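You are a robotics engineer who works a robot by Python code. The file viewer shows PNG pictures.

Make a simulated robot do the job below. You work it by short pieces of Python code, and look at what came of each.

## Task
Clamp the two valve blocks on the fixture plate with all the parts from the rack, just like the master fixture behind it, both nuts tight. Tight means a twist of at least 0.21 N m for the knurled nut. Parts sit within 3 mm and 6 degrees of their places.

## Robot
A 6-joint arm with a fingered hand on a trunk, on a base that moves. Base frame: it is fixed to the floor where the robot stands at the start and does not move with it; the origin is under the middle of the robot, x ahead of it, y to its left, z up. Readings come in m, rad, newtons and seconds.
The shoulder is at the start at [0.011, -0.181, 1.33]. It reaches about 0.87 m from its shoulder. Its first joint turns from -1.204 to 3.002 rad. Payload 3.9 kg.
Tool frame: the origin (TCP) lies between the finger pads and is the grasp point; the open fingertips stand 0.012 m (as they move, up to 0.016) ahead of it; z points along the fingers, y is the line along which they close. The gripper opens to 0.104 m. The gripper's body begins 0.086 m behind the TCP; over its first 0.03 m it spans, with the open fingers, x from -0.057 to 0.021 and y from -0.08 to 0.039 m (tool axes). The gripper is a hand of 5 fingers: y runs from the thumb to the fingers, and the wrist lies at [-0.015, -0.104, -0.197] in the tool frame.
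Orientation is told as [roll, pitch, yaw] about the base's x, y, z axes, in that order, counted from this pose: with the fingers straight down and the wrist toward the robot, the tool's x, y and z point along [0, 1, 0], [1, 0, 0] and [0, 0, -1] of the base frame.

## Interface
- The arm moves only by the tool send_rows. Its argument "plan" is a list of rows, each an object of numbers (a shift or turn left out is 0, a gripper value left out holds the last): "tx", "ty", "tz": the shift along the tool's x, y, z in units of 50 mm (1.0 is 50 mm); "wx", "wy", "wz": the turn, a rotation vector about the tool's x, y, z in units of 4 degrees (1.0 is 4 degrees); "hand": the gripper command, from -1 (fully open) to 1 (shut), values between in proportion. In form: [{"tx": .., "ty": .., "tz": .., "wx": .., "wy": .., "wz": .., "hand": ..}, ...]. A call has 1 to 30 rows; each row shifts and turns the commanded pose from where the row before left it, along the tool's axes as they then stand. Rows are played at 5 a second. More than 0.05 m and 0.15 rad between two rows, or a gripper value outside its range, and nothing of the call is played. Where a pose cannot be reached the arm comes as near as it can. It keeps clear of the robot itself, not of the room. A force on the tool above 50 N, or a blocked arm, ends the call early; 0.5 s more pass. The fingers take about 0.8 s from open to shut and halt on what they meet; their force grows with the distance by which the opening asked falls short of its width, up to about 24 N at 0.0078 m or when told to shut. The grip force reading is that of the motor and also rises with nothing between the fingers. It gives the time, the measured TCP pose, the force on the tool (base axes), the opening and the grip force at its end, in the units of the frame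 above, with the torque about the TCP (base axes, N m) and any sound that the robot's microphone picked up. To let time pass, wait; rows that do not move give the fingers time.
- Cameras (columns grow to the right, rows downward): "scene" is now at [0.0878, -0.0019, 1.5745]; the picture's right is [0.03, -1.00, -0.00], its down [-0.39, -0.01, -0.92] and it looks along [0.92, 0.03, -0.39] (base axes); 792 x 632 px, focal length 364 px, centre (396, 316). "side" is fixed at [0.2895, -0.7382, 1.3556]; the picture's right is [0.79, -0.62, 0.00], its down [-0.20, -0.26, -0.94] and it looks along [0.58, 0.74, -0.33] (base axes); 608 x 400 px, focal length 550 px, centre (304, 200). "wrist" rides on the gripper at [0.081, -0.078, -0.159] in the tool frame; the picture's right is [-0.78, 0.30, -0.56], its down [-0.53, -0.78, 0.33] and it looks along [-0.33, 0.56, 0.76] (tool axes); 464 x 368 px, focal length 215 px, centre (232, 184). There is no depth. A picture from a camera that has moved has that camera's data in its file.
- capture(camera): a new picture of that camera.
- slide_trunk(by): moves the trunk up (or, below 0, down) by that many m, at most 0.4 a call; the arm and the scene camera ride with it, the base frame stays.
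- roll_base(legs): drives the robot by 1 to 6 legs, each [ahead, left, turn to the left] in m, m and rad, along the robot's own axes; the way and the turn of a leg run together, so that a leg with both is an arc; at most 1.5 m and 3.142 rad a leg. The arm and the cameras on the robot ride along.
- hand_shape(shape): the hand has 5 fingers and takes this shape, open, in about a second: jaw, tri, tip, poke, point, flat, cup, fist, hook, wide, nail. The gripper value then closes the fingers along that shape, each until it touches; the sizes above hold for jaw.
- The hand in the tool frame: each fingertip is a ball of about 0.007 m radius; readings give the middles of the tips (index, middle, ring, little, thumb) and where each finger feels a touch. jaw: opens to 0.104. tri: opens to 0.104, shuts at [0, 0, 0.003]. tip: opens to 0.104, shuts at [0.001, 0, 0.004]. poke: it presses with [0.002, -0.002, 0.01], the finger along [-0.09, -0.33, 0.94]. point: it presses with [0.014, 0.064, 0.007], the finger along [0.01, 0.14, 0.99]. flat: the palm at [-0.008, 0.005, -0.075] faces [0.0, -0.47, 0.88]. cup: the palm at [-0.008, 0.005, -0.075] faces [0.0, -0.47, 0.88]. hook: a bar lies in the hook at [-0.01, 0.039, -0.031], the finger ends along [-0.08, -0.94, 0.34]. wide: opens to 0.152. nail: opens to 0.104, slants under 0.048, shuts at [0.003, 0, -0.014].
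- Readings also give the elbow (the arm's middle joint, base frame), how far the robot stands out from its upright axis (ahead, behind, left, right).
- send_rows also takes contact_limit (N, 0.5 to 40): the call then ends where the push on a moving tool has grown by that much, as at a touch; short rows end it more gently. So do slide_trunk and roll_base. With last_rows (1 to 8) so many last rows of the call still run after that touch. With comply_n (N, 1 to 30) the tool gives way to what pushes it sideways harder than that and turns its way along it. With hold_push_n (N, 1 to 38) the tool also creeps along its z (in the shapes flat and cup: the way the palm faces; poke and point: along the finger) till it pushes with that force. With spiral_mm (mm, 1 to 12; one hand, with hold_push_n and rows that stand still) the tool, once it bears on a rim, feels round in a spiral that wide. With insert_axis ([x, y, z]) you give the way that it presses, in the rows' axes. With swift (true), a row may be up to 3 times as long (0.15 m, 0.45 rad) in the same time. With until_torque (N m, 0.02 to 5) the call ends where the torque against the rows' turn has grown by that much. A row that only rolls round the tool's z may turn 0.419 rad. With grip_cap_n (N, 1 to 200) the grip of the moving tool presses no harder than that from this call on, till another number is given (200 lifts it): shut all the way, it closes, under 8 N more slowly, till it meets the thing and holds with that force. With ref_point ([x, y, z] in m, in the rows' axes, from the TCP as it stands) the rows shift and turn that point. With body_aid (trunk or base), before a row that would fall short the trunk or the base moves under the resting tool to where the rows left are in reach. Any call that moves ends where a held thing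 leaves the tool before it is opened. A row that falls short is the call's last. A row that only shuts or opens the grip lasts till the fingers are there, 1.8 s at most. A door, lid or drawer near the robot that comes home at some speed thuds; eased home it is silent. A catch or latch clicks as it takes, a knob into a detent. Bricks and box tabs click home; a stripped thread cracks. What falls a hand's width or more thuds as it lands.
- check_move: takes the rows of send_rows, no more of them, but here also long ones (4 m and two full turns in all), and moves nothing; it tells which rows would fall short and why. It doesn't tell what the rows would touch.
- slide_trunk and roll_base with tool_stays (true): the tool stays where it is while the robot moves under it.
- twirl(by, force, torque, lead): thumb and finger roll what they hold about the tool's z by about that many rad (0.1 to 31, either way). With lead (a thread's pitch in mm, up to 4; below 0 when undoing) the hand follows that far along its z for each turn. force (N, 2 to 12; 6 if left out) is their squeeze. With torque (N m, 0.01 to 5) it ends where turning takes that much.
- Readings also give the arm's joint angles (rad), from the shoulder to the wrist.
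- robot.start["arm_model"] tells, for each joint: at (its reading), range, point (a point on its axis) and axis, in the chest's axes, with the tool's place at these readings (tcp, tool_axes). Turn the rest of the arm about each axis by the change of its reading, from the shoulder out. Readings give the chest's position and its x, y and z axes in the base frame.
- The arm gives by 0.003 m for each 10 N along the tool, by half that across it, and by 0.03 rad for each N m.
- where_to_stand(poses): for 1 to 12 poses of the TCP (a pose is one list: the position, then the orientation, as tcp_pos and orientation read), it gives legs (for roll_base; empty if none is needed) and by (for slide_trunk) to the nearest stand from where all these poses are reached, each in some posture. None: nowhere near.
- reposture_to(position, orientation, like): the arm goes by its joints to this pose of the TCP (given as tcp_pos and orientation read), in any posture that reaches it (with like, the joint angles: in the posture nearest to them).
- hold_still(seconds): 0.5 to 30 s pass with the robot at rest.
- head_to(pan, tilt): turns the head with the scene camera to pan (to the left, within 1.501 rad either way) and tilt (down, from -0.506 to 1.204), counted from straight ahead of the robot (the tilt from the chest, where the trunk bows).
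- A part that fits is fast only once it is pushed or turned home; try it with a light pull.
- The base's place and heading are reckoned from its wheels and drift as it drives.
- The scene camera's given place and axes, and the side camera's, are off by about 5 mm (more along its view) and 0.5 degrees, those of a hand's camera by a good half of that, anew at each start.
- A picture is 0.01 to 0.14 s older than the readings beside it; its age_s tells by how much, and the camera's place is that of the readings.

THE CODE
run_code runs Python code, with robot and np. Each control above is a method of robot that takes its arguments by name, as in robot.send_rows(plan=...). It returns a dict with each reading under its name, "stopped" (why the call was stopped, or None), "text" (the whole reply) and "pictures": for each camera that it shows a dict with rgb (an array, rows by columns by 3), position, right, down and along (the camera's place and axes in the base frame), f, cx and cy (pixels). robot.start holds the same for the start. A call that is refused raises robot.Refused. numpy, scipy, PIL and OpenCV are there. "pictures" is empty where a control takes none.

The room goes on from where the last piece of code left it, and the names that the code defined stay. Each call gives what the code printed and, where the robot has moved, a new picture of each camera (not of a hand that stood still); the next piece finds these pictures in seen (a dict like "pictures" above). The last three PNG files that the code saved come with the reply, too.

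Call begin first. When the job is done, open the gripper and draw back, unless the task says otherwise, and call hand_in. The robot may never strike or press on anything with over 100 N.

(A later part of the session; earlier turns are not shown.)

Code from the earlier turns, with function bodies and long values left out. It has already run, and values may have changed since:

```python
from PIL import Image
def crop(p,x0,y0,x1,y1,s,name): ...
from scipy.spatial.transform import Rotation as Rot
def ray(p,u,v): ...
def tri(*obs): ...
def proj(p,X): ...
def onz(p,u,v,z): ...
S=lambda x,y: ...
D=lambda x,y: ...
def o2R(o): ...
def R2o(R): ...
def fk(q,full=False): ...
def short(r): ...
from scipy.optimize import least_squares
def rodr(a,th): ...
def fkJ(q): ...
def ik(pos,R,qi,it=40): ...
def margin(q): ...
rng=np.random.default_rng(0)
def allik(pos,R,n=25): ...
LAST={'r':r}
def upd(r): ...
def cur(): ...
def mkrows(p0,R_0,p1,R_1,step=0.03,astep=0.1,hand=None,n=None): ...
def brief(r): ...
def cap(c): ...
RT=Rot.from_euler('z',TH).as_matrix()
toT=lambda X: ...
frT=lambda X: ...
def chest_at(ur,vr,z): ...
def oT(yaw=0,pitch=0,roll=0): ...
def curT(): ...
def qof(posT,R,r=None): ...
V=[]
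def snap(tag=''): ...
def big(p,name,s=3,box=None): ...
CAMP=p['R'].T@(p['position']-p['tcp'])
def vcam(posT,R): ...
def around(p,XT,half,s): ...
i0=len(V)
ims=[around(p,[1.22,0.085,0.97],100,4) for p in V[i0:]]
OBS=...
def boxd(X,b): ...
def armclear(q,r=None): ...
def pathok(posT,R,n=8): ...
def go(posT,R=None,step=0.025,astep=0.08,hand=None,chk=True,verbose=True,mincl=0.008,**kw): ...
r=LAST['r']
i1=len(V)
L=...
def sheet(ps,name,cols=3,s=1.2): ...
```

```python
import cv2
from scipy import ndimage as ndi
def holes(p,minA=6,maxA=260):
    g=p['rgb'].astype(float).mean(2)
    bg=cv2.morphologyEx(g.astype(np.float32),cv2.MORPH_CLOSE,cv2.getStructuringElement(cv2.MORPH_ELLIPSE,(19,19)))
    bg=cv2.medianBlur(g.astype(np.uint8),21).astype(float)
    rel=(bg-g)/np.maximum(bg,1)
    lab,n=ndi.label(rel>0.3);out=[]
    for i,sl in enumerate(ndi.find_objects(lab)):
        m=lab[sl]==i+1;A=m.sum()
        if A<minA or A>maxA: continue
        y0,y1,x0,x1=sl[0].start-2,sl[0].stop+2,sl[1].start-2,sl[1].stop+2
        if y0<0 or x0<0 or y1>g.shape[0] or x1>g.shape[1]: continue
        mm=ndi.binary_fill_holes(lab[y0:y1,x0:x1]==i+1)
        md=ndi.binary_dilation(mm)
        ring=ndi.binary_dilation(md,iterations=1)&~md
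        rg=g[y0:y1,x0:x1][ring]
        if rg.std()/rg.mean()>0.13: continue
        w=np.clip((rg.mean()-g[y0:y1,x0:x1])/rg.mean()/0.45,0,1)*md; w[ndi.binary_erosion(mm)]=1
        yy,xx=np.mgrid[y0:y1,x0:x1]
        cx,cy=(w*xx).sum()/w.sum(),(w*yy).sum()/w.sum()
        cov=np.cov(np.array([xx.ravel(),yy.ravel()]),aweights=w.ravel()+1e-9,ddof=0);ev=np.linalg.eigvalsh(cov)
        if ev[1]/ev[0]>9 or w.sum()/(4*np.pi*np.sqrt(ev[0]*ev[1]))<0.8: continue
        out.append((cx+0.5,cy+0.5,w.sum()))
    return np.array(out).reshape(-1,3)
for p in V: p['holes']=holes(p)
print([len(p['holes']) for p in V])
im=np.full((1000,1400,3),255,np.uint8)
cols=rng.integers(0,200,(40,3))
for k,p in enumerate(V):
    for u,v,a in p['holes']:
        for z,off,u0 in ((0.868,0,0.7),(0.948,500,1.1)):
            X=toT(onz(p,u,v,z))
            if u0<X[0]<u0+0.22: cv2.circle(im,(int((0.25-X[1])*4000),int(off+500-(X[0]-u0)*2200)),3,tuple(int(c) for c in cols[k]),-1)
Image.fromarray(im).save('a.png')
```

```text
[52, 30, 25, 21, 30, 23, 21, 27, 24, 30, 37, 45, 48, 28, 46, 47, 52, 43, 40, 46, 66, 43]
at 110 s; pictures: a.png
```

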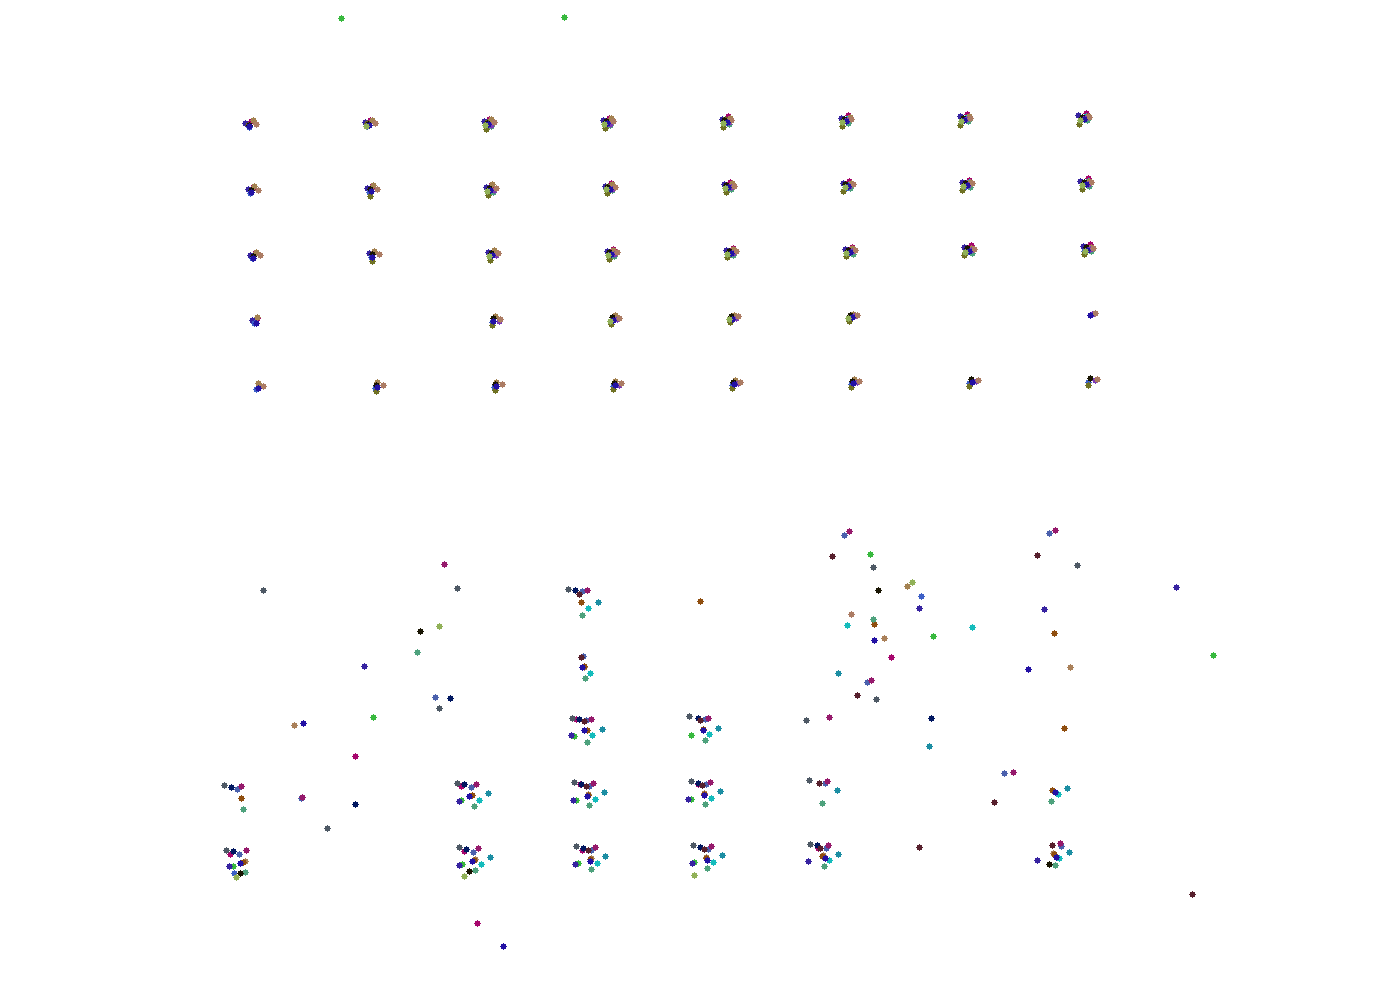

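```python
GR=np.array([[r_,-c_,0] for r_ in range(5) for c_ in range(8)],float)
def grid(x,pitch):
    return (Rot.from_euler('z',x[3]).as_matrix()@(GR*pitch).T).T+x[:3]
def camT(p):
    return toT(p['position']),RT.T@np.array([p['right'],p['down'],p['along']]).T
def pj(c,M,X,f,k1=0,cx=232.,cy=184.):
    d=(X-c)@M; x=d[...,:2]/d[...,2:3]; x=x*(1+k1*(x**2).sum(-1,keepdims=True)); return x*f+[cx,cy]
xp=np.array([0.7514,0.1855,0.868,0.012]);xm=np.array([1.1627,0.191,0.948,0.012])
def match(p,Xs,thr,c=None,M=None):
    if c is None: c,M=camT(p)
    if len(p['holes'])==0: return []
    uv=pj(c,M,Xs,215.3);out=[];dist=np.linalg.norm(Xs-c,axis=1)
    for i,x in enumerate(uv):
        d=np.linalg.norm(p['holes'][:,:2]-x,axis=1);j=d.argmin()
        if d[j]<thr: out.append((i,j))
    return out
def ba(free_f=False,sp=0.001,sr=0.002,thr=4,x0=None,pitchfree=False):
    n=len(V)
    x0=np.r_[xp,xm,np.zeros(6),0,0,0,np.zeros(6*n)] if x0 is None else np.r_[x0,np.zeros(17+6*n-len(x0))]
    def cams(x,k):
        c,M=camT(V[k]); c=c+M@x[8:11]+x[17+6*k:20+6*k]; M=Rot.from_rotvec(x[20+6*k:23+6*k]).as_matrix()@M@Rot.from_rotvec(x[11:14]).as_matrix(); return c,M
    G=lambda x:np.vstack([grid(x[:4],0.03+x[16]),grid(x[4:8],0.03+x[16])])
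    ms=[]
    for k,p in enumerate(V):
        m=[(i,j) for i,j in match(p,G(x0),thr,*cams(x0,k)) if i%40 not in (9,14) and i-40 not in (1,6,16,23,33,34,37,38,17,18,21,22,25,26,29,30)];ms.append(np.array(m,int).reshape(-1,2))
    def res(x):
        g=G(x);o=[]
        for k,p in enumerate(V):
            c,M=cams(x,k);o.append(((pj(c,M,g[ms[k][:,0]],215.3+x[14],x[15])-p['holes'][ms[k][:,1],:2])/0.15).ravel())
        pv=x[17:].reshape(-1,6)
        return np.r_[np.concatenate(o),(pv[:,:3]/sp).ravel(),(pv[:,3:]/sr).ravel(),x[8:11]/0.005,x[11:14]/0.01,x[14]/(5 if free_f else 1e-3),x[15]/(0.1 if free_f else 1e-5),x[16]/(1e-3 if pitchfree else 1e-7)]
    s=least_squares(res,x0,loss='soft_l1',x_scale=np.r_[np.full(14,1e-3),1,1e-2,1e-4,np.full(6*n,1e-3)])
    N=2*sum(len(m) for m in ms);e=s.fun[:N]*0.15
    print('N',N//2,'rms',np.sqrt((e**2).mean()),'med',np.median(np.abs(e)),'cost',s.cost)
    x=s.x;print('plate',x[:4],'master',x[4:8],'cam',x[8:14],'f,k1,pitch',x[14:17])
    return x,ms,cams
x,ms,cams=ba(thr=5)
x,ms,cams=ba(thr=1.5,x0=x)
print(np.round(x[17:].reshape(-1,6)*1000,1),[len(m) for m in ms])
x2,_,_=ba(True,thr=1.5,x0=x,pitchfree=True)
print(np.round(x2[17:].reshape(-1,6)*1000,1))
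```

```text
N 509 rms 0.13231241665099158 med 0.0355488847833243 cost 142.99929818902064
plate [0.7511 0.1882 0.8663 0.0154] master [1.1714 0.1943 0.9411 0.0148] cam [-0.001  -0.0021 -0.0006 -0.0014  0.0001  0.0016] f,k1,pitch [ 0.  0. -0.]
N 519 rms 0.06932652418700705 med 0.035616035407343816 cost 108.30566108659198
plate [0.7514 0.1882 0.8664 0.0157] master [1.1717 0.1945 0.941  0.0155] cam [-0.001  -0.0025 -0.0005 -0.0015 -0.      0.0011] f,k1,pitch [ 0.  0. -0.]
[[-0.9  0.1 -0.1  0.7  1.4 -1.9]
 [ 1.2 -0.1 -0.9  0.4  0.7 -0.7]
 [-0.5  0.5  0.4  0.2  1.2  0.3]
 [ 0.1 -0.   0.1  0.2 -0.1  0.3]
 [-0.2 -1.1  0.2 -0.8  0.1  0. ]
 [ 0.4 -0.3  0.6 -0.9 -0.2 -0.2]
 [ 0.5  0.4  0.8 -0.6 -1.5 -0. ]
 [-0.7  0.1 -0.   0.8  0.3  0.2]
 [ 0.9  0.2  0.1 -0.3 -0.3  1.4]
 [ 0.3 -0.6 -0.8  0.1  1.6  0.5]
 [-0.7 -0.2 -0.1  0.1 -0.4 -1.4]
 [ 0.6  0.4 -0.6  0.  -2.2 -0.8]
 [-0.9 -0.2 -0.3 -1.6  0.4 -0.2]
 [ 0.9 -0.1 -0.6 -0.1 -0.9 -2.5]
 [-1.  -0.1 -0.6  0.1 -0.2  7.4]
 [ 0.4  0.4  0.1 -1.5  0.7  1.7]
 [-1.1 -0.8  0.3  1.4  0.7  0.1]
 [ 0.3  0.5  1.1  0.6 -1.8 -0.6]
 [-0.5  0.5  0.9  1.5  0.8 -3. ]
 [ 0.   0.2  0.3  1.  -0.4  1.2]
 [ 0.6  0.1 -0.4 -0.3  0.7  0.7]
 [-0.  -0.5 -0.2 -1.3 -1.1  1.2]] [33, 15, 14, 12, 5, 11, 13, 13, 9, 16, 20, 33, 35, 12, 35, 34, 38, 31, 28, 37, 50, 25]
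N 527 rms 0.06919613855272154 med 0.03528388157664608 cost 109.5827670354667
plate [0.7515 0.1879 0.867  0.0158] master [1.1712 0.1942 0.9415 0.0155] cam [-0.0007 -0.0023 -0.0007 -0.0015 -0.0002  0.0011] f,k1,pitch [ 0.1072  0.0002 -0.    ]
[[-1.   0.1 -0.2  0.7  1.4 -1.8]
 [ 1.1 -0.  -1.1  0.5  0.8 -0.7]
 [-0.6  0.6  0.4  0.2  1.4  0.3]
 [-0.  -0.1 -0.   0.2  0.1  0.3]
 [-0.4 -1.4  0.3 -0.2  0.2 -0.5]
 [ 0.3 -0.3  0.5 -0.9 -0.1 -0.1]
 [ 0.4  0.5  0.7 -0.5 -1.5  0.1]
 [-0.7  0.1 -0.   0.8  0.2  0.3]
 [ 0.9  0.2  0.1 -0.4 -0.4  1.4]
 [ 0.2 -0.5 -0.8  0.1  1.4  0.5]
 [-0.7 -0.  -0.   0.1 -0.5 -1.3]
 [ 0.6  0.4 -0.6 -0.  -2.2 -0.8]
 [-0.8 -0.2 -0.2 -1.8  0.3 -0.2]
 [ 0.8 -0.2 -0.5 -0.2 -0.9 -2.5]
 [-0.9 -0.1 -0.5 -0.  -0.3  7.4]
 [ 0.5  0.4  0.1 -1.7  0.6  1.8]
 [-1.  -0.8  0.3  1.4  0.5  0.2]
 [ 0.5  0.4  1.1  0.6 -2.  -0.6]
 [-0.4  0.6  0.9  1.5  0.7 -2.9]
 [ 0.1  0.2  0.2  1.1 -0.5  1.4]
 [ 0.6  0.1 -0.3 -0.3  0.6  0.7]
 [ 0.1 -0.5 -0.2 -1.4 -1.3  1.2]]
at 110 s; pictures: none, as the robot has not moved
```

```python
XB=x.copy()
for k,p in enumerate(V): p['c'],p['M']=cams(XB,k)
PO=XB[:3].copy(); PY=XB[3]; RF=Rot.from_euler('z',PY).as_matrix()
toF=lambda X:(np.array(X)-PO)@RF*1000      # T (m) -> plate frame (mm): x away, y left, z up from plate top; origin hole c0 r0
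frF=lambda X:np.array(X,float)/1000@RF.T+PO
MO=toF(XB[4:7]); print('master origin',MO, XB[7]-PY)
DCP=XB[8:11].copy(); DCR=Rot.from_rotvec(XB[11:14]).as_matrix()
def pjF(p,X): return pj(p['c'],p['M'],frF(X),p['f'],0,p['cx'],p['cy'])
def rayF(p,u,v):
    d=p['M']@np.array([(u-p['cx'])/p['f'],(v-p['cy'])/p['f'],1]); d=RF.T@d; return toF(p['c']),d/np.linalg.norm(d)
def onzF(p,u,v,z):
    o,d=rayF(p,u,v); return o+d*(z-o[2])/d[2]
def triF(*obs):
    A=np.zeros((3,3));b=np.zeros(3);rs=[rayF(*o) for o in obs]
    for o,d in rs: M=np.eye(3)-np.outer(d,d);A+=M;b+=M@o
    X=np.linalg.solve(A,b);return X,np.array([np.linalg.norm(np.cross(X-o,d)) for o,d in rs])
def warp(p,X):
    uv=pjF(p,X).astype(np.float32)-0.5
    return cv2.remap(p['rgb'],uv[...,0],uv[...,1],cv2.INTER_CUBIC)
def ortho(p,z,x0,x1,y0,y1,s=5,off=(0,0,0),gridstep=10,label=None):
    xs=x1-(np.arange(int((x1-x0)*s))+0.5)/s; ys=y1-(np.arange(int((y1-y0)*s))+0.5)/s
    X=np.stack([*np.meshgrid(xs,ys,indexing='ij'),np.full((len(xs),len(ys)),z)],-1)+off
    im=np.ascontiguousarray(warp(p,X))
    if gridstep:
        for xx in range(int(np.ceil(x0/gridstep))*gridstep,int(x1)+1,gridstep):
            for yy in range(int(np.ceil(y0/gridstep))*gridstep,int(y1)+1,gridstep):
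                cv2.drawMarker(im,(int((y1-yy)*s),int((x1-xx)*s)),(255,255,255),cv2.MARKER_CROSS,5,1)
            cv2.putText(im,str(xx),(0,int((x1-xx)*s)+4),0,0.38,(255,255,0),1)
        for yy in range(int(np.ceil(y0/gridstep))*gridstep,int(y1)+1,gridstep*(1 if s*gridstep>=40 else 2)): cv2.putText(im,str(yy),(int((y1-yy)*s)-14,10),0,0.38,(255,255,0),1)
    if label is not None: cv2.putText(im,str(label),(25,im.shape[0]-6),0,0.6,(255,0,255),2)
    return im
def tile(ims,name,cols=2):
    ims=list(ims)
    while len(ims)%cols: ims.append(np.zeros_like(ims[0]))
    Image.fromarray(np.vstack([np.hstack(ims[i:i+cols]) for i in range(0,len(ims),cols)])).save(name)
tile([ortho(V[k],0,-20,150,-235,25,3.2,MO,label=k) for k in (1,2,3,4,5,6)],'a.png')
```

```text
master origin [420.3651  -0.2843  74.6576] -0.00019941016615557423
at 110 s; pictures: a.png
```

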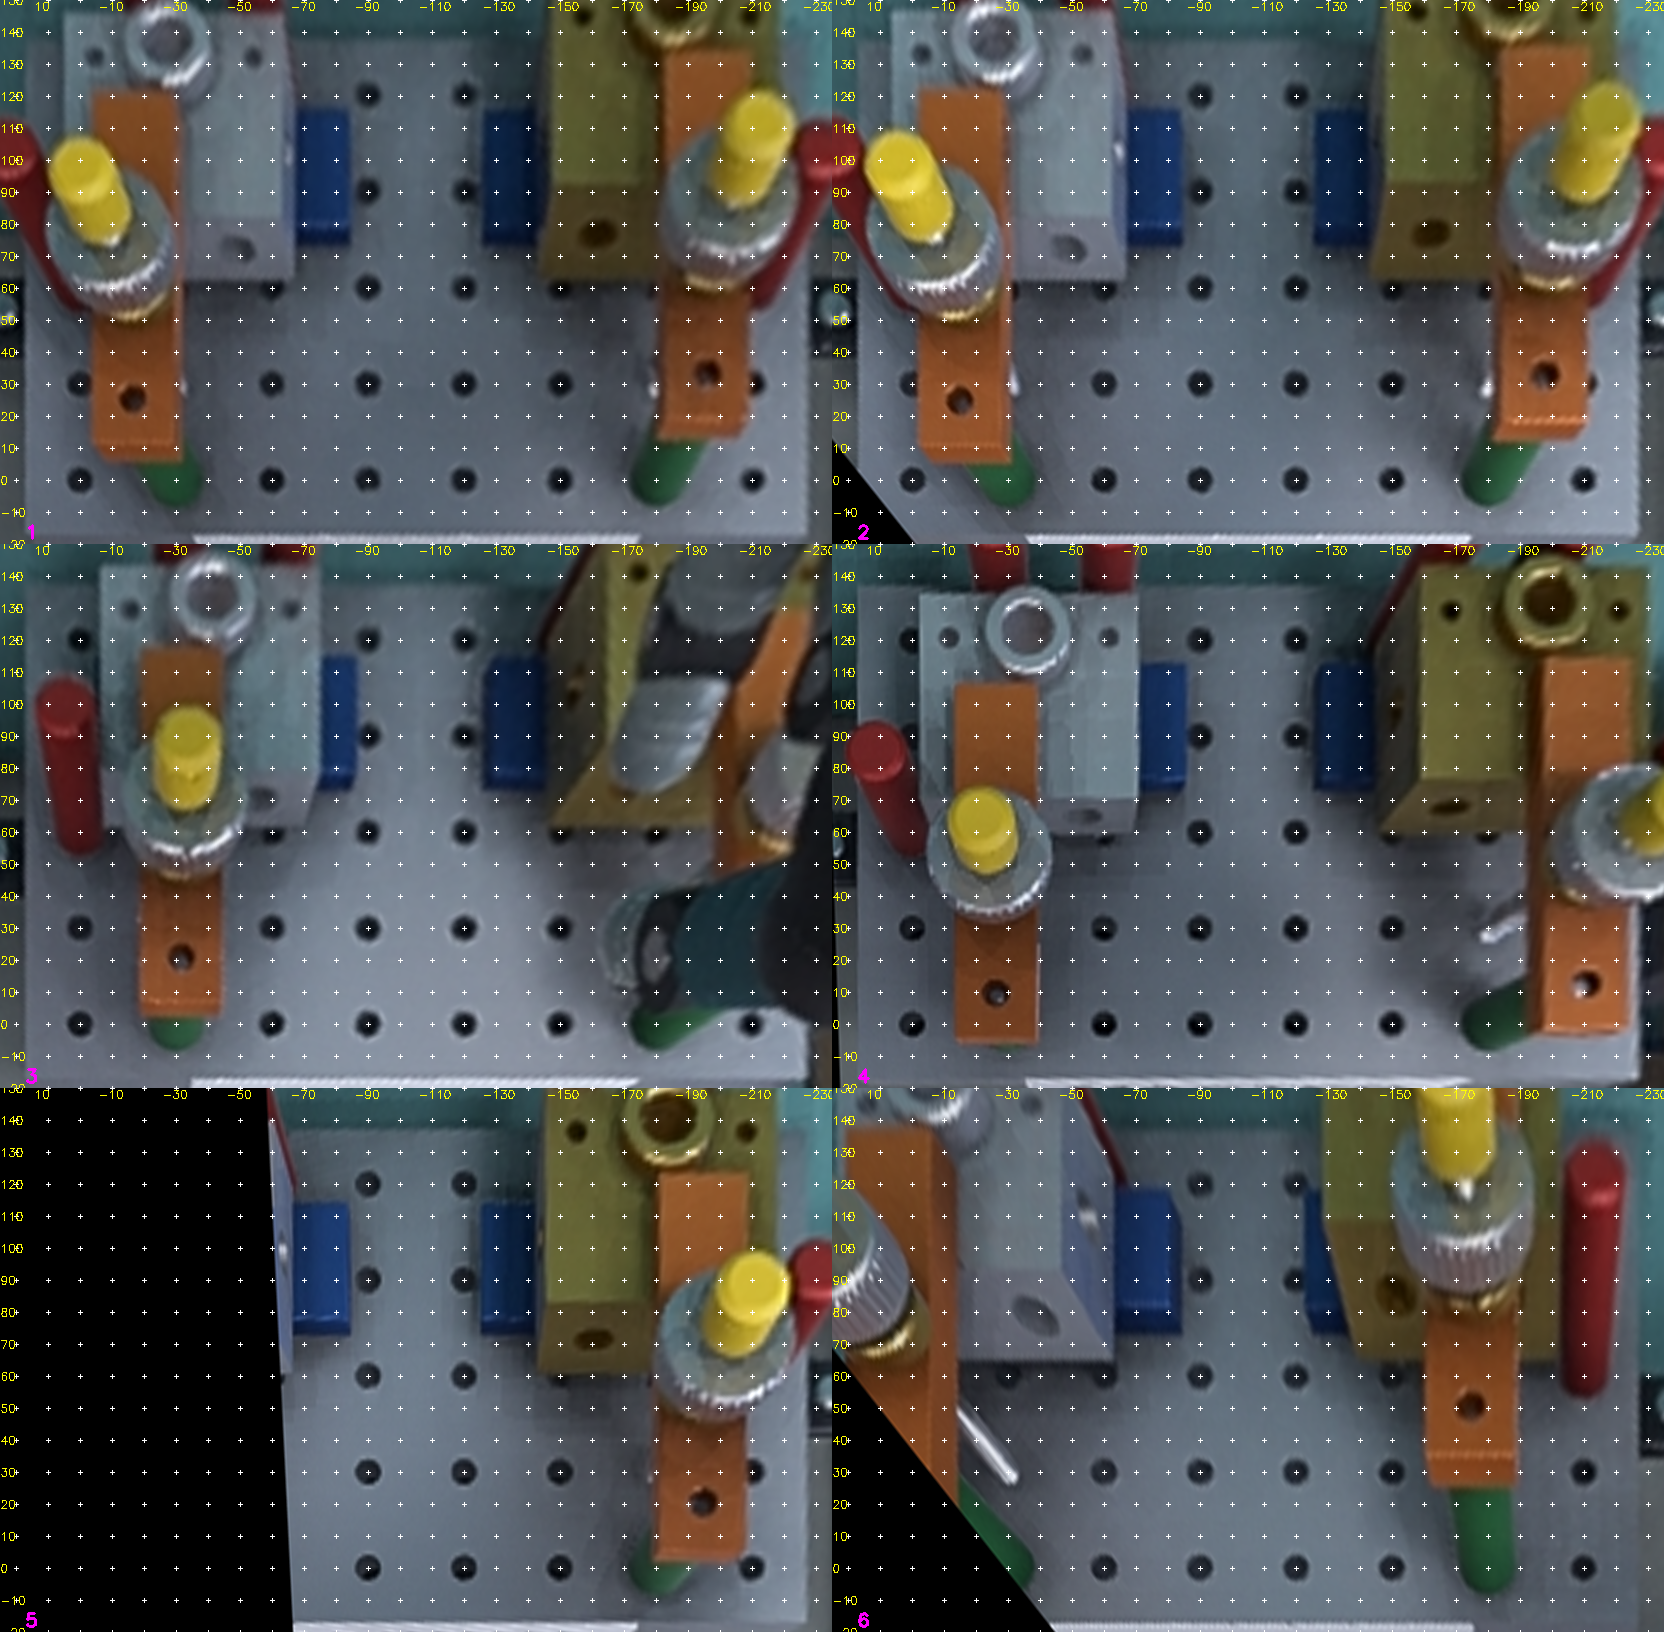

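```python
tile([ortho(V[k],0,140,380,-275,65,2.5,label=k,gridstep=20) for k in (0,8,9,10,11,12)],'a.png')
for k in range(len(V)): print(k,np.round(toF(V[k]['c']),1))
```

```text
0 [125.5 -11.1 428.7]
1 [ 269.9 -108.7  392.1]
2 [ 289.7 -109.6  361.1]
3 [305.6 -21.4 371.9]
4 [365.9 -51.5 374. ]
5 [ 340.8 -122.6  358.8]
6 [ 252.6 -198.   325.2]
7 [190.5 -87.4 284.9]
8 [203.2  -7.4 263.7]
9 [ 188.3 -110.5  263.1]
10 [ 137.8 -156.8  283.3]
11 [ 100.5 -105.6  284.8]
12 [ 88.8  -6.  283.7]
13 [ 89.1  -5.3 283.1]
14 [ -5.6 -63.5 292.8]
15 [ 13.1  -5.9 293.4]
16 [ -1.1 -84.7 294.1]
17 [ 42.5 -75.2 295.3]
18 [  92.5 -132.7  304.2]
19 [  -3.9 -160.9  333.7]
20 [ 97.8 -92.4 347.4]
21 [ 38.4 -36.7 259.8]
at 110 s; pictures: a.png
```

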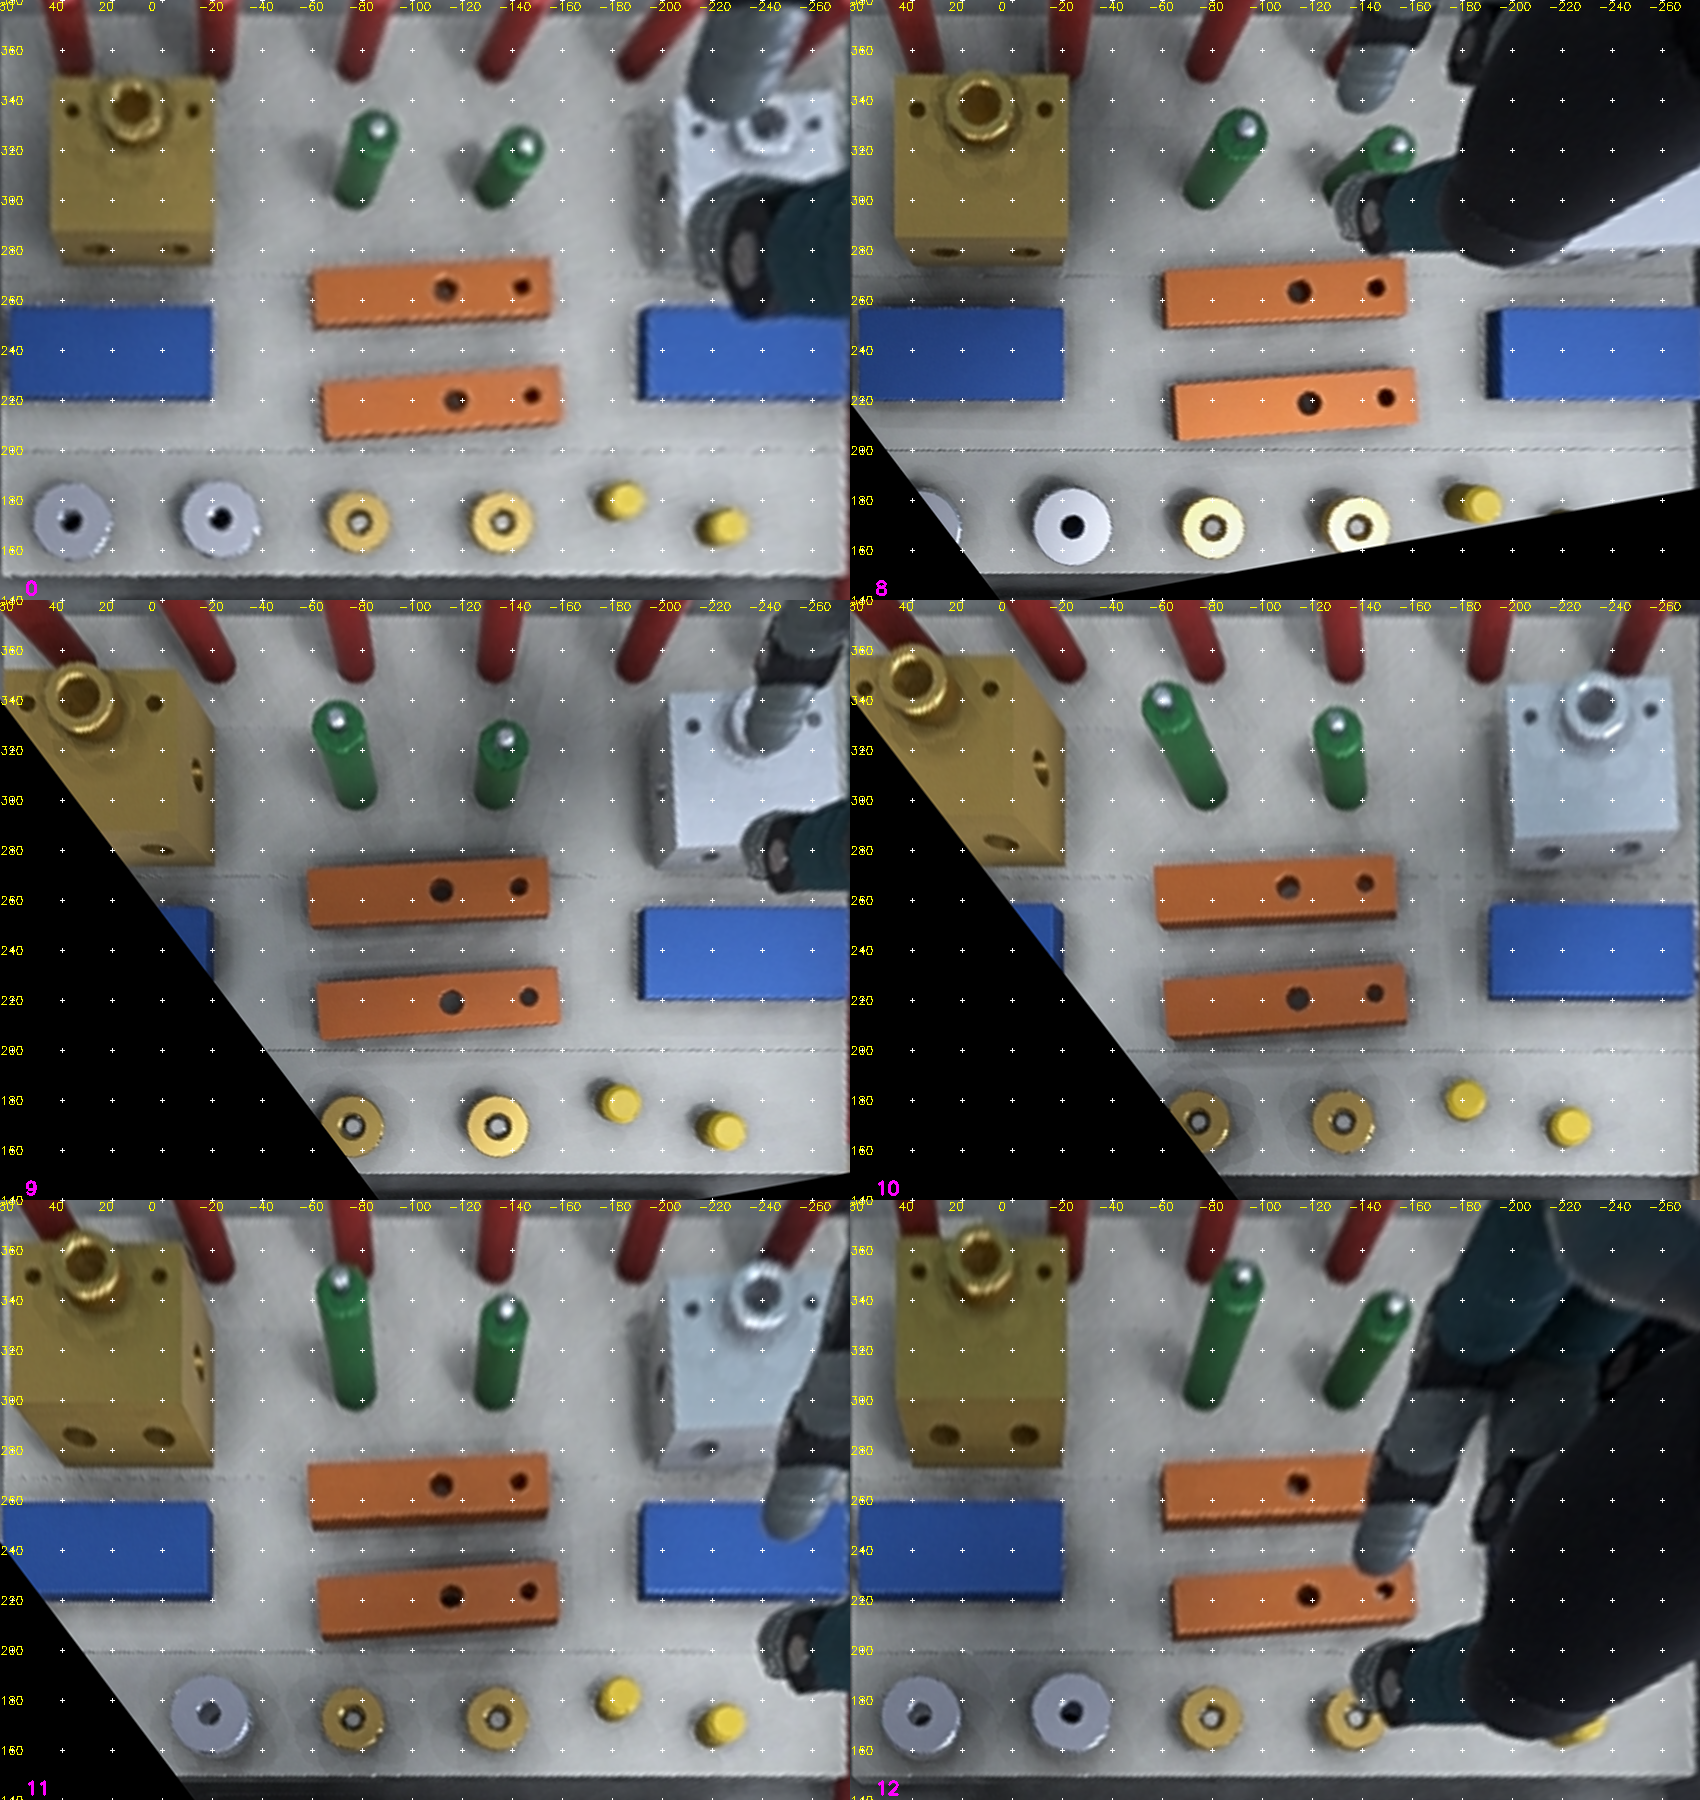

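```python
HANDPOLY=np.array([(205,245),(215,195),(240,165),(285,143),(320,145),(400,205),(464,235),(464,368),(350,368),(300,280),(240,290)],np.float32)
HM=cv2.fillPoly(np.zeros((368,464),np.uint8),[HANDPOLY.astype(np.int32)],1)
HM0=cv2.fillPoly(HM.copy(),[np.array([(185,290),(235,245),(260,290),(200,318)],np.int32)],1)
def Rxyz(rx,ry,rz): return Rot.from_euler('xyz',[rx,ry,rz],degrees=True).as_matrix()
def box_edges(m,c,n=10):
    # m: x,y,z(bottom centre),yaw,L(x),W(y),H, rx, ry
    R=Rxyz(m.get('rx',0),m.get('ry',0),m['yaw']);o=np.array([m['x'],m['y'],m['z']]);h=np.array([m['L']/2,m['W']/2,m['H']/2]);ce=o+R@[0,0,h[2]]
    cl=R.T@(c-ce);P_=[];T_=[];vis=[]
    s=np.linspace(-0.85,0.85,n)
    for a in range(3):
        b,d=[(1,2),(0,2),(0,1)][a]
        for sb in (-1,1):
            for sd in (-1,1):
                v=(sb*cl[b]>h[b]) or (sd*cl[d]>h[d])
                X=np.zeros((n,3));X[:,a]=s*h[a];X[:,b]=sb*h[b];X[:,d]=sd*h[d]
                t=np.zeros((n,3));t[:,a]=1
                P_.append(X);T_.append(t);vis+= [v]*n
    return np.vstack(P_)@R.T+ce,np.vstack(T_)@R.T,np.array(vis)
def cyl_edges(m,c,n=24):
    R=Rxyz(m.get('rx',0),m.get('ry',0),0);o=np.array([m['x'],m['y'],m['z']]);r=m['D']/2;H=m['H']
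    cl=R.T@(c-o);a=np.arange(n)*2*np.pi/n;cs=np.c_[np.cos(a),np.sin(a),0*a];tg=np.c_[-np.sin(a),np.cos(a),0*a]
    facing=(cs[:,:2]@cl[:2])>r
    top=cs*r+[0,0,H];bot=cs*r
    dd=np.hypot(*cl[:2]);a0=np.arctan2(cl[1],cl[0]);da=np.arccos(min(1,r/dd));k=8
    sil=np.vstack([np.c_[np.full(k,r*np.cos(a0+sg*da)),np.full(k,r*np.sin(a0+sg*da)),np.linspace(0.1,0.9,k)*H] for sg in (-1,1)])
    tv=~facing if m.get('silonly',0) else np.ones(n,bool)
    vis=np.r_[tv,facing&(not m.get('nobot',0)),np.full(2*k,dd>r*1.5 and H>3)]
    return np.vstack([top,bot,sil])@R.T+o,np.vstack([tg,tg,np.tile([0,0,1.],(2*k,1))])@R.T,vis
def edges(m,p): return (cyl_edges if 'D' in m else box_edges)(m,toF(p['c']))
def findedge(p,uv,nrm,rng_=2.0,ming=10):
    if 'fl' not in p: p['fl']=p['rgb'].astype(np.float32)
    s=np.arange(-rng_-0.5,rng_+0.51,0.125);tn=np.c_[-nrm[:,1],nrm[:,0]]
    prof=0
    for w in (-0.6,0,0.6):
        Q=(uv[:,None]+nrm[:,None]*s[None,:,None]+tn[:,None]*w-0.5).astype(np.float32)
        prof=prof+cv2.remap(p['fl'],Q[...,0],Q[...,1],cv2.INTER_CUBIC,borderMode=cv2.BORDER_REPLICATE)/3
    g=np.linalg.norm(prof[:,8:]-prof[:,:-8],axis=2);sm=s[4:-4]
    j=(g*np.exp(-0.5*(sm/(rng_*1.2))**2)).argmax(1);ok=(j>0)&(j<len(sm)-1)&(g[np.arange(len(j)),j]>ming)
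    w=np.clip(g-0.7*g[np.arange(len(j)),j][:,None],0,None)*(np.abs(sm[None]-sm[j][:,None])<0.9)
    return (w*sm).sum(1)/(w.sum(1)+1e-9),ok
def fit(m,free,views,rngs=(2.5,2,1.5,1.0),mask=None,usehand=True,verbose=True,name=''):
    m=dict(m)
    for k in free: m.setdefault(k,0.)
    for rg in rngs:
        obs=[]
        for p in views:
            X,T,vis=edges(m,p);uv=pjF(p,X);t=pjF(p,X+T*0.1)-uv;tl=np.linalg.norm(t,axis=1);t/=tl[:,None]+1e-12;nrm=np.c_[-t[:,1],t[:,0]]
            Hh,Ww=p['rgb'].shape[:2]
            vis=vis&(uv[:,0]>4)&(uv[:,0]<Ww-4)&(uv[:,1]>4)&(uv[:,1]<Hh-4)
            if mask is not None: vis&=mask(X,p)
            if usehand and Ww==464:
                ii=np.clip(uv.astype(int),0,[463,367]);vis&=(HM0 if p.get('tag')=='first0' else HM)[ii[:,1],ii[:,0]]==0
            idx=np.where(vis)[0]
            if len(idx)<4: continue
            d,ok=findedge(p,uv[idx],nrm[idx],rg);idx=idx[ok]
            obs.append((p,idx,uv[idx]+nrm[idx]*d[ok,None],nrm[idx]))
        def res(x):
            mm=dict(m);mm.update(zip(free,x))
            return np.concatenate([((pjF(p,edges(mm,p)[0][idx])-e)*n).sum(1) for p,idx,e,n in obs]+[(x-x0)*0.02])
        x0=np.array([m[k] for k in free],float)
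        s=least_squares(res,x0,loss='cauchy',f_scale=0.3,diff_step=None);m.update(zip(free,[float(a) for a in s.x]))
    if verbose: print(name,{k:round(v,2) for k,v in m.items()},'n',len(s.fun),'med',round(float(np.median(np.abs(s.fun))),2))
    return m
def overlay(p,ms,centre=None,half=40,s=8,col=(255,0,255)):
    if centre is None: centre=[ms[0]['x'],ms[0]['y'],ms[0]['z']+ms[0]['H']/2]
    u,v=pjF(p,np.array(centre,float));u=int(u);v=int(v)
    im=np.array(Image.fromarray(p['rgb']).crop((u-half,v-half,u+half,v+half)).resize((2*half*s,2*half*s),Image.BICUBIC))
    for m in ms:
        X,T,vis=edges(m,p)
        for a in (pjF(p,X[vis])-[u-half,v-half])*s: cv2.circle(im,(int(a[0]),int(a[1])),1,col,-1)
    return im
RV=[V[k] for k in (1,7,8,9,10,11,12,13,15,16,17,18,19,20,21)]
RK={}
B=lambda x,y,yaw,L,W,H,z=0:dict(x=x,y=y,z=z,yaw=yaw,L=L,W=W,H=H)
Cy=lambda x,y,D,H,z=0,**k:dict(x=x,y=y,z=z,D=D,H=H,**k)
fb=['x','y','yaw','L','W','H']
RK['padL']=fit(B(238,20,0,36,80,8),fb,RV,name='padL')
RK['padR']=fit(B(238,-231,0,36,80,8),fb,RV,name='padR')
RK['strapF']=fit(B(261,-107,3,22,92,8),fb,RV,name='strapF')
RK['strapN']=fit(B(218,-111,4,22,92,8),fb,RV,name='strapN')
RK['brass']=fit(B(302,9.5,0,56,60,36),fb,RV,name='brass')
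RK['alu']=fit(B(301,-229,3,56,60,24),fb,RV,name='alu')
tile([overlay(V[k],[RK[n]],half=55,s=5) for n,k in (('padL',12),('padR',10),('strapF',10),('strapN',10),('brass',12),('alu',10))],'a.png',3)
```

```text
padL {'x': 237.26, 'y': 19.73, 'z': 0, 'yaw': -0.0, 'L': 35.63, 'W': 79.41, 'H': 7.4} n 746 med 0.18
padR {'x': 237.22, 'y': -230.01, 'z': 0, 'yaw': -0.03, 'L': 35.27, 'W': 79.79, 'H': 7.99} n 818 med 0.24
strapF {'x': 261.24, 'y': -106.39, 'z': 0, 'yaw': 2.77, 'L': 22.07, 'W': 93.48, 'H': 7.35} n 949 med 0.15
strapN {'x': 217.84, 'y': -110.32, 'z': 0, 'yaw': 4.0, 'L': 21.82, 'W': 93.72, 'H': 7.15} n 1039 med 0.16
brass {'x': 301.62, 'y': 9.65, 'z': 0, 'yaw': -0.16, 'L': 56.42, 'W': 59.99, 'H': 36.37} n 815 med 0.19
alu {'x': 302.2, 'y': -225.83, 'z': 0, 'yaw': 3.1, 'L': 55.99, 'W': 60.44, 'H': 23.65} n 675 med 0.14
at 110 s; pictures: a.png
```

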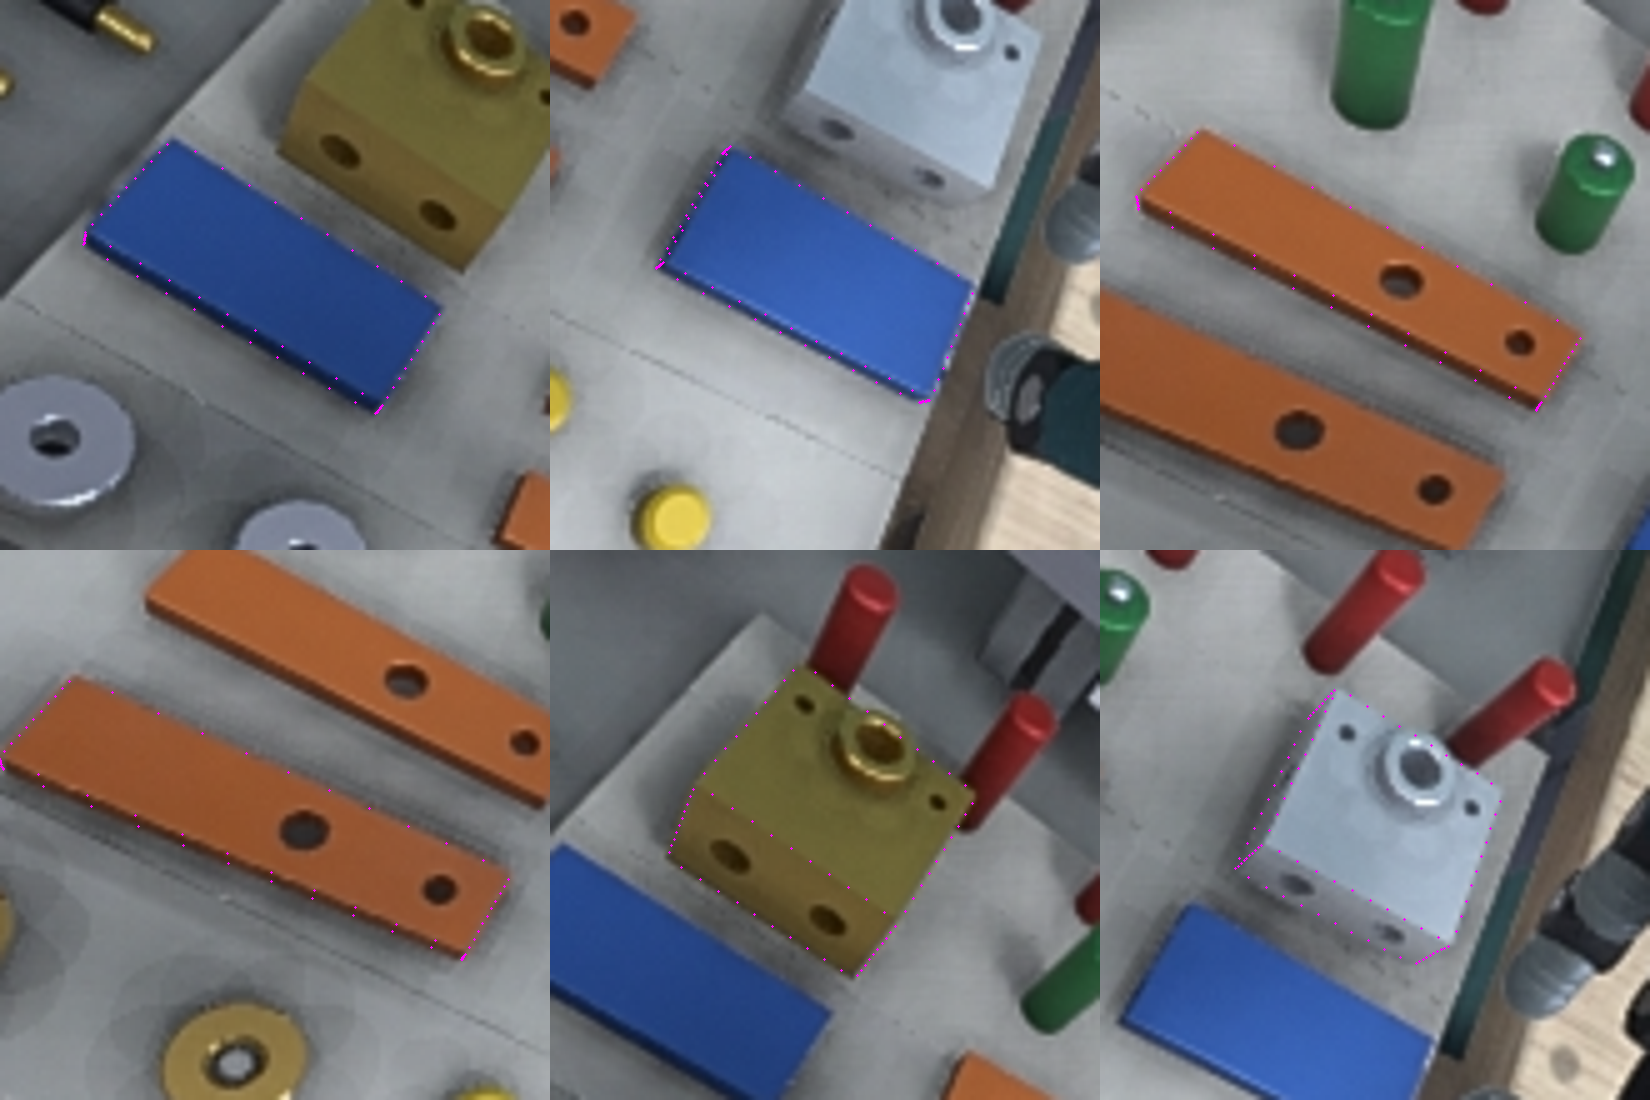

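```python
fc=['x','y','D','H']
for i in range(6):
    RK['red%d'%i]=fit(Cy(354,32.5-55*i,14,56,silonly=1,nobot=int(i in (0,1,5))),fc,RV+[V[2],V[6]],name='red%d'%i,rngs=(3,2.5,2,1.5,1))
RK['greenT']=fit(Cy(304,-77,16,44,silonly=1),fc,RV,name='greenT')
RK['greenS']=fit(Cy(304,-133,16,32,silonly=1),fc,RV,name='greenS')
RK['nut0']=fit(Cy(170,35,30,10,z=2),fc+['z'],RV,name='nut0')
RK['nut1']=fit(Cy(170,-22,30,10,z=2),fc+['z'],RV,name='nut1')
RK['wash0']=fit(Cy(170,-77,24,4,z=6),fc+['z'],RV,name='wash0')
RK['wash1']=fit(Cy(170,-133,24,4,z=6),fc+['z'],RV,name='wash1')
RK['cap0']=fit(Cy(178,-180,14,14,silonly=1),fc,RV,name='cap0')
RK['cap1']=fit(Cy(168,-220,14,14,silonly=1),fc,RV,name='cap1')
PV=[V[k] for k in (14,15,16,17,18,19,20,21)]
RK['studL']=fit(Cy(30,-30,6,82,silonly=1),fc,PV,name='studL')
RK['studR']=fit(Cy(30,-180,6,94,silonly=1),fc,PV,name='studR')
tile([overlay(V[k],[RK[n]],half=30,s=7) for n,k in (('red0',12),('red3',10),('greenT',10),('greenS',10),('nut0',16),('nut1',21),('wash0',17),('wash1',21),('cap0',17),('cap1',21),('studL',20),('studR',21))],'a.png',4)
```

```text
red0 {'x': 355.83, 'y': 35.2, 'z': 0, 'D': 15.19, 'H': 51.62, 'silonly': 1, 'nobot': 1} n 321 med 0.12
red1 {'x': 355.39, 'y': -21.09, 'z': 0, 'D': 14.92, 'H': 52.24, 'silonly': 1, 'nobot': 1} n 339 med 0.16
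red2 {'x': 354.99, 'y': -77.29, 'z': 0, 'D': 15.13, 'H': 52.82, 'silonly': 1, 'nobot': 0} n 580 med 0.25
red3 {'x': 354.68, 'y': -133.12, 'z': 0, 'D': 14.98, 'H': 53.32, 'silonly': 1, 'nobot': 0} n 574 med 0.21
red4 {'x': 354.58, 'y': -188.84, 'z': 0, 'D': 14.88, 'H': 52.92, 'silonly': 1, 'nobot': 0} n 506 med 0.17
red5 {'x': 355.7, 'y': -245.74, 'z': 0, 'D': 15.14, 'H': 52.75, 'silonly': 1, 'nobot': 1} n 242 med 0.16
greenT {'x': 304.74, 'y': -77.17, 'z': 0, 'D': 17.29, 'H': 45.92, 'silonly': 1} n 561 med 0.19
greenS {'x': 304.52, 'y': -133.04, 'z': 0, 'D': 17.16, 'H': 34.27, 'silonly': 1} n 458 med 0.16
nut0 {'x': 169.96, 'y': 34.52, 'z': 1.35, 'D': 29.33, 'H': 12.4} n 320 med 0.37
nut1 {'x': 170.62, 'y': -23.19, 'z': 3.71, 'D': 29.41, 'H': 10.35} n 434 med 0.24
wash0 {'x': 170.12, 'y': -77.47, 'z': 10.39, 'D': 23.41, 'H': 0.06} n 442 med 0.23
wash1 {'x': 170.07, 'y': -133.47, 'z': 10.27, 'D': 23.34, 'H': 0.02} n 402 med 0.17
cap0 {'x': 178.86, 'y': -180.37, 'z': 0, 'D': 14.98, 'H': 10.19, 'silonly': 1} n 387 med 0.18
cap1 {'x': 168.45, 'y': -220.61, 'z': 0, 'D': 14.91, 'H': 10.58, 'silonly': 1} n 253 med 0.14
studL {'x': 29.99, 'y': -30.53, 'z': 0, 'D': 6.82, 'H': 83.06, 'silonly': 1} n 209 med 0.32
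studR {'x': 30.09, 'y': -179.95, 'z': 0, 'D': 7.35, 'H': 94.27, 'silonly': 1} n 288 med 0.16
at 110 s; pictures: a.png
```

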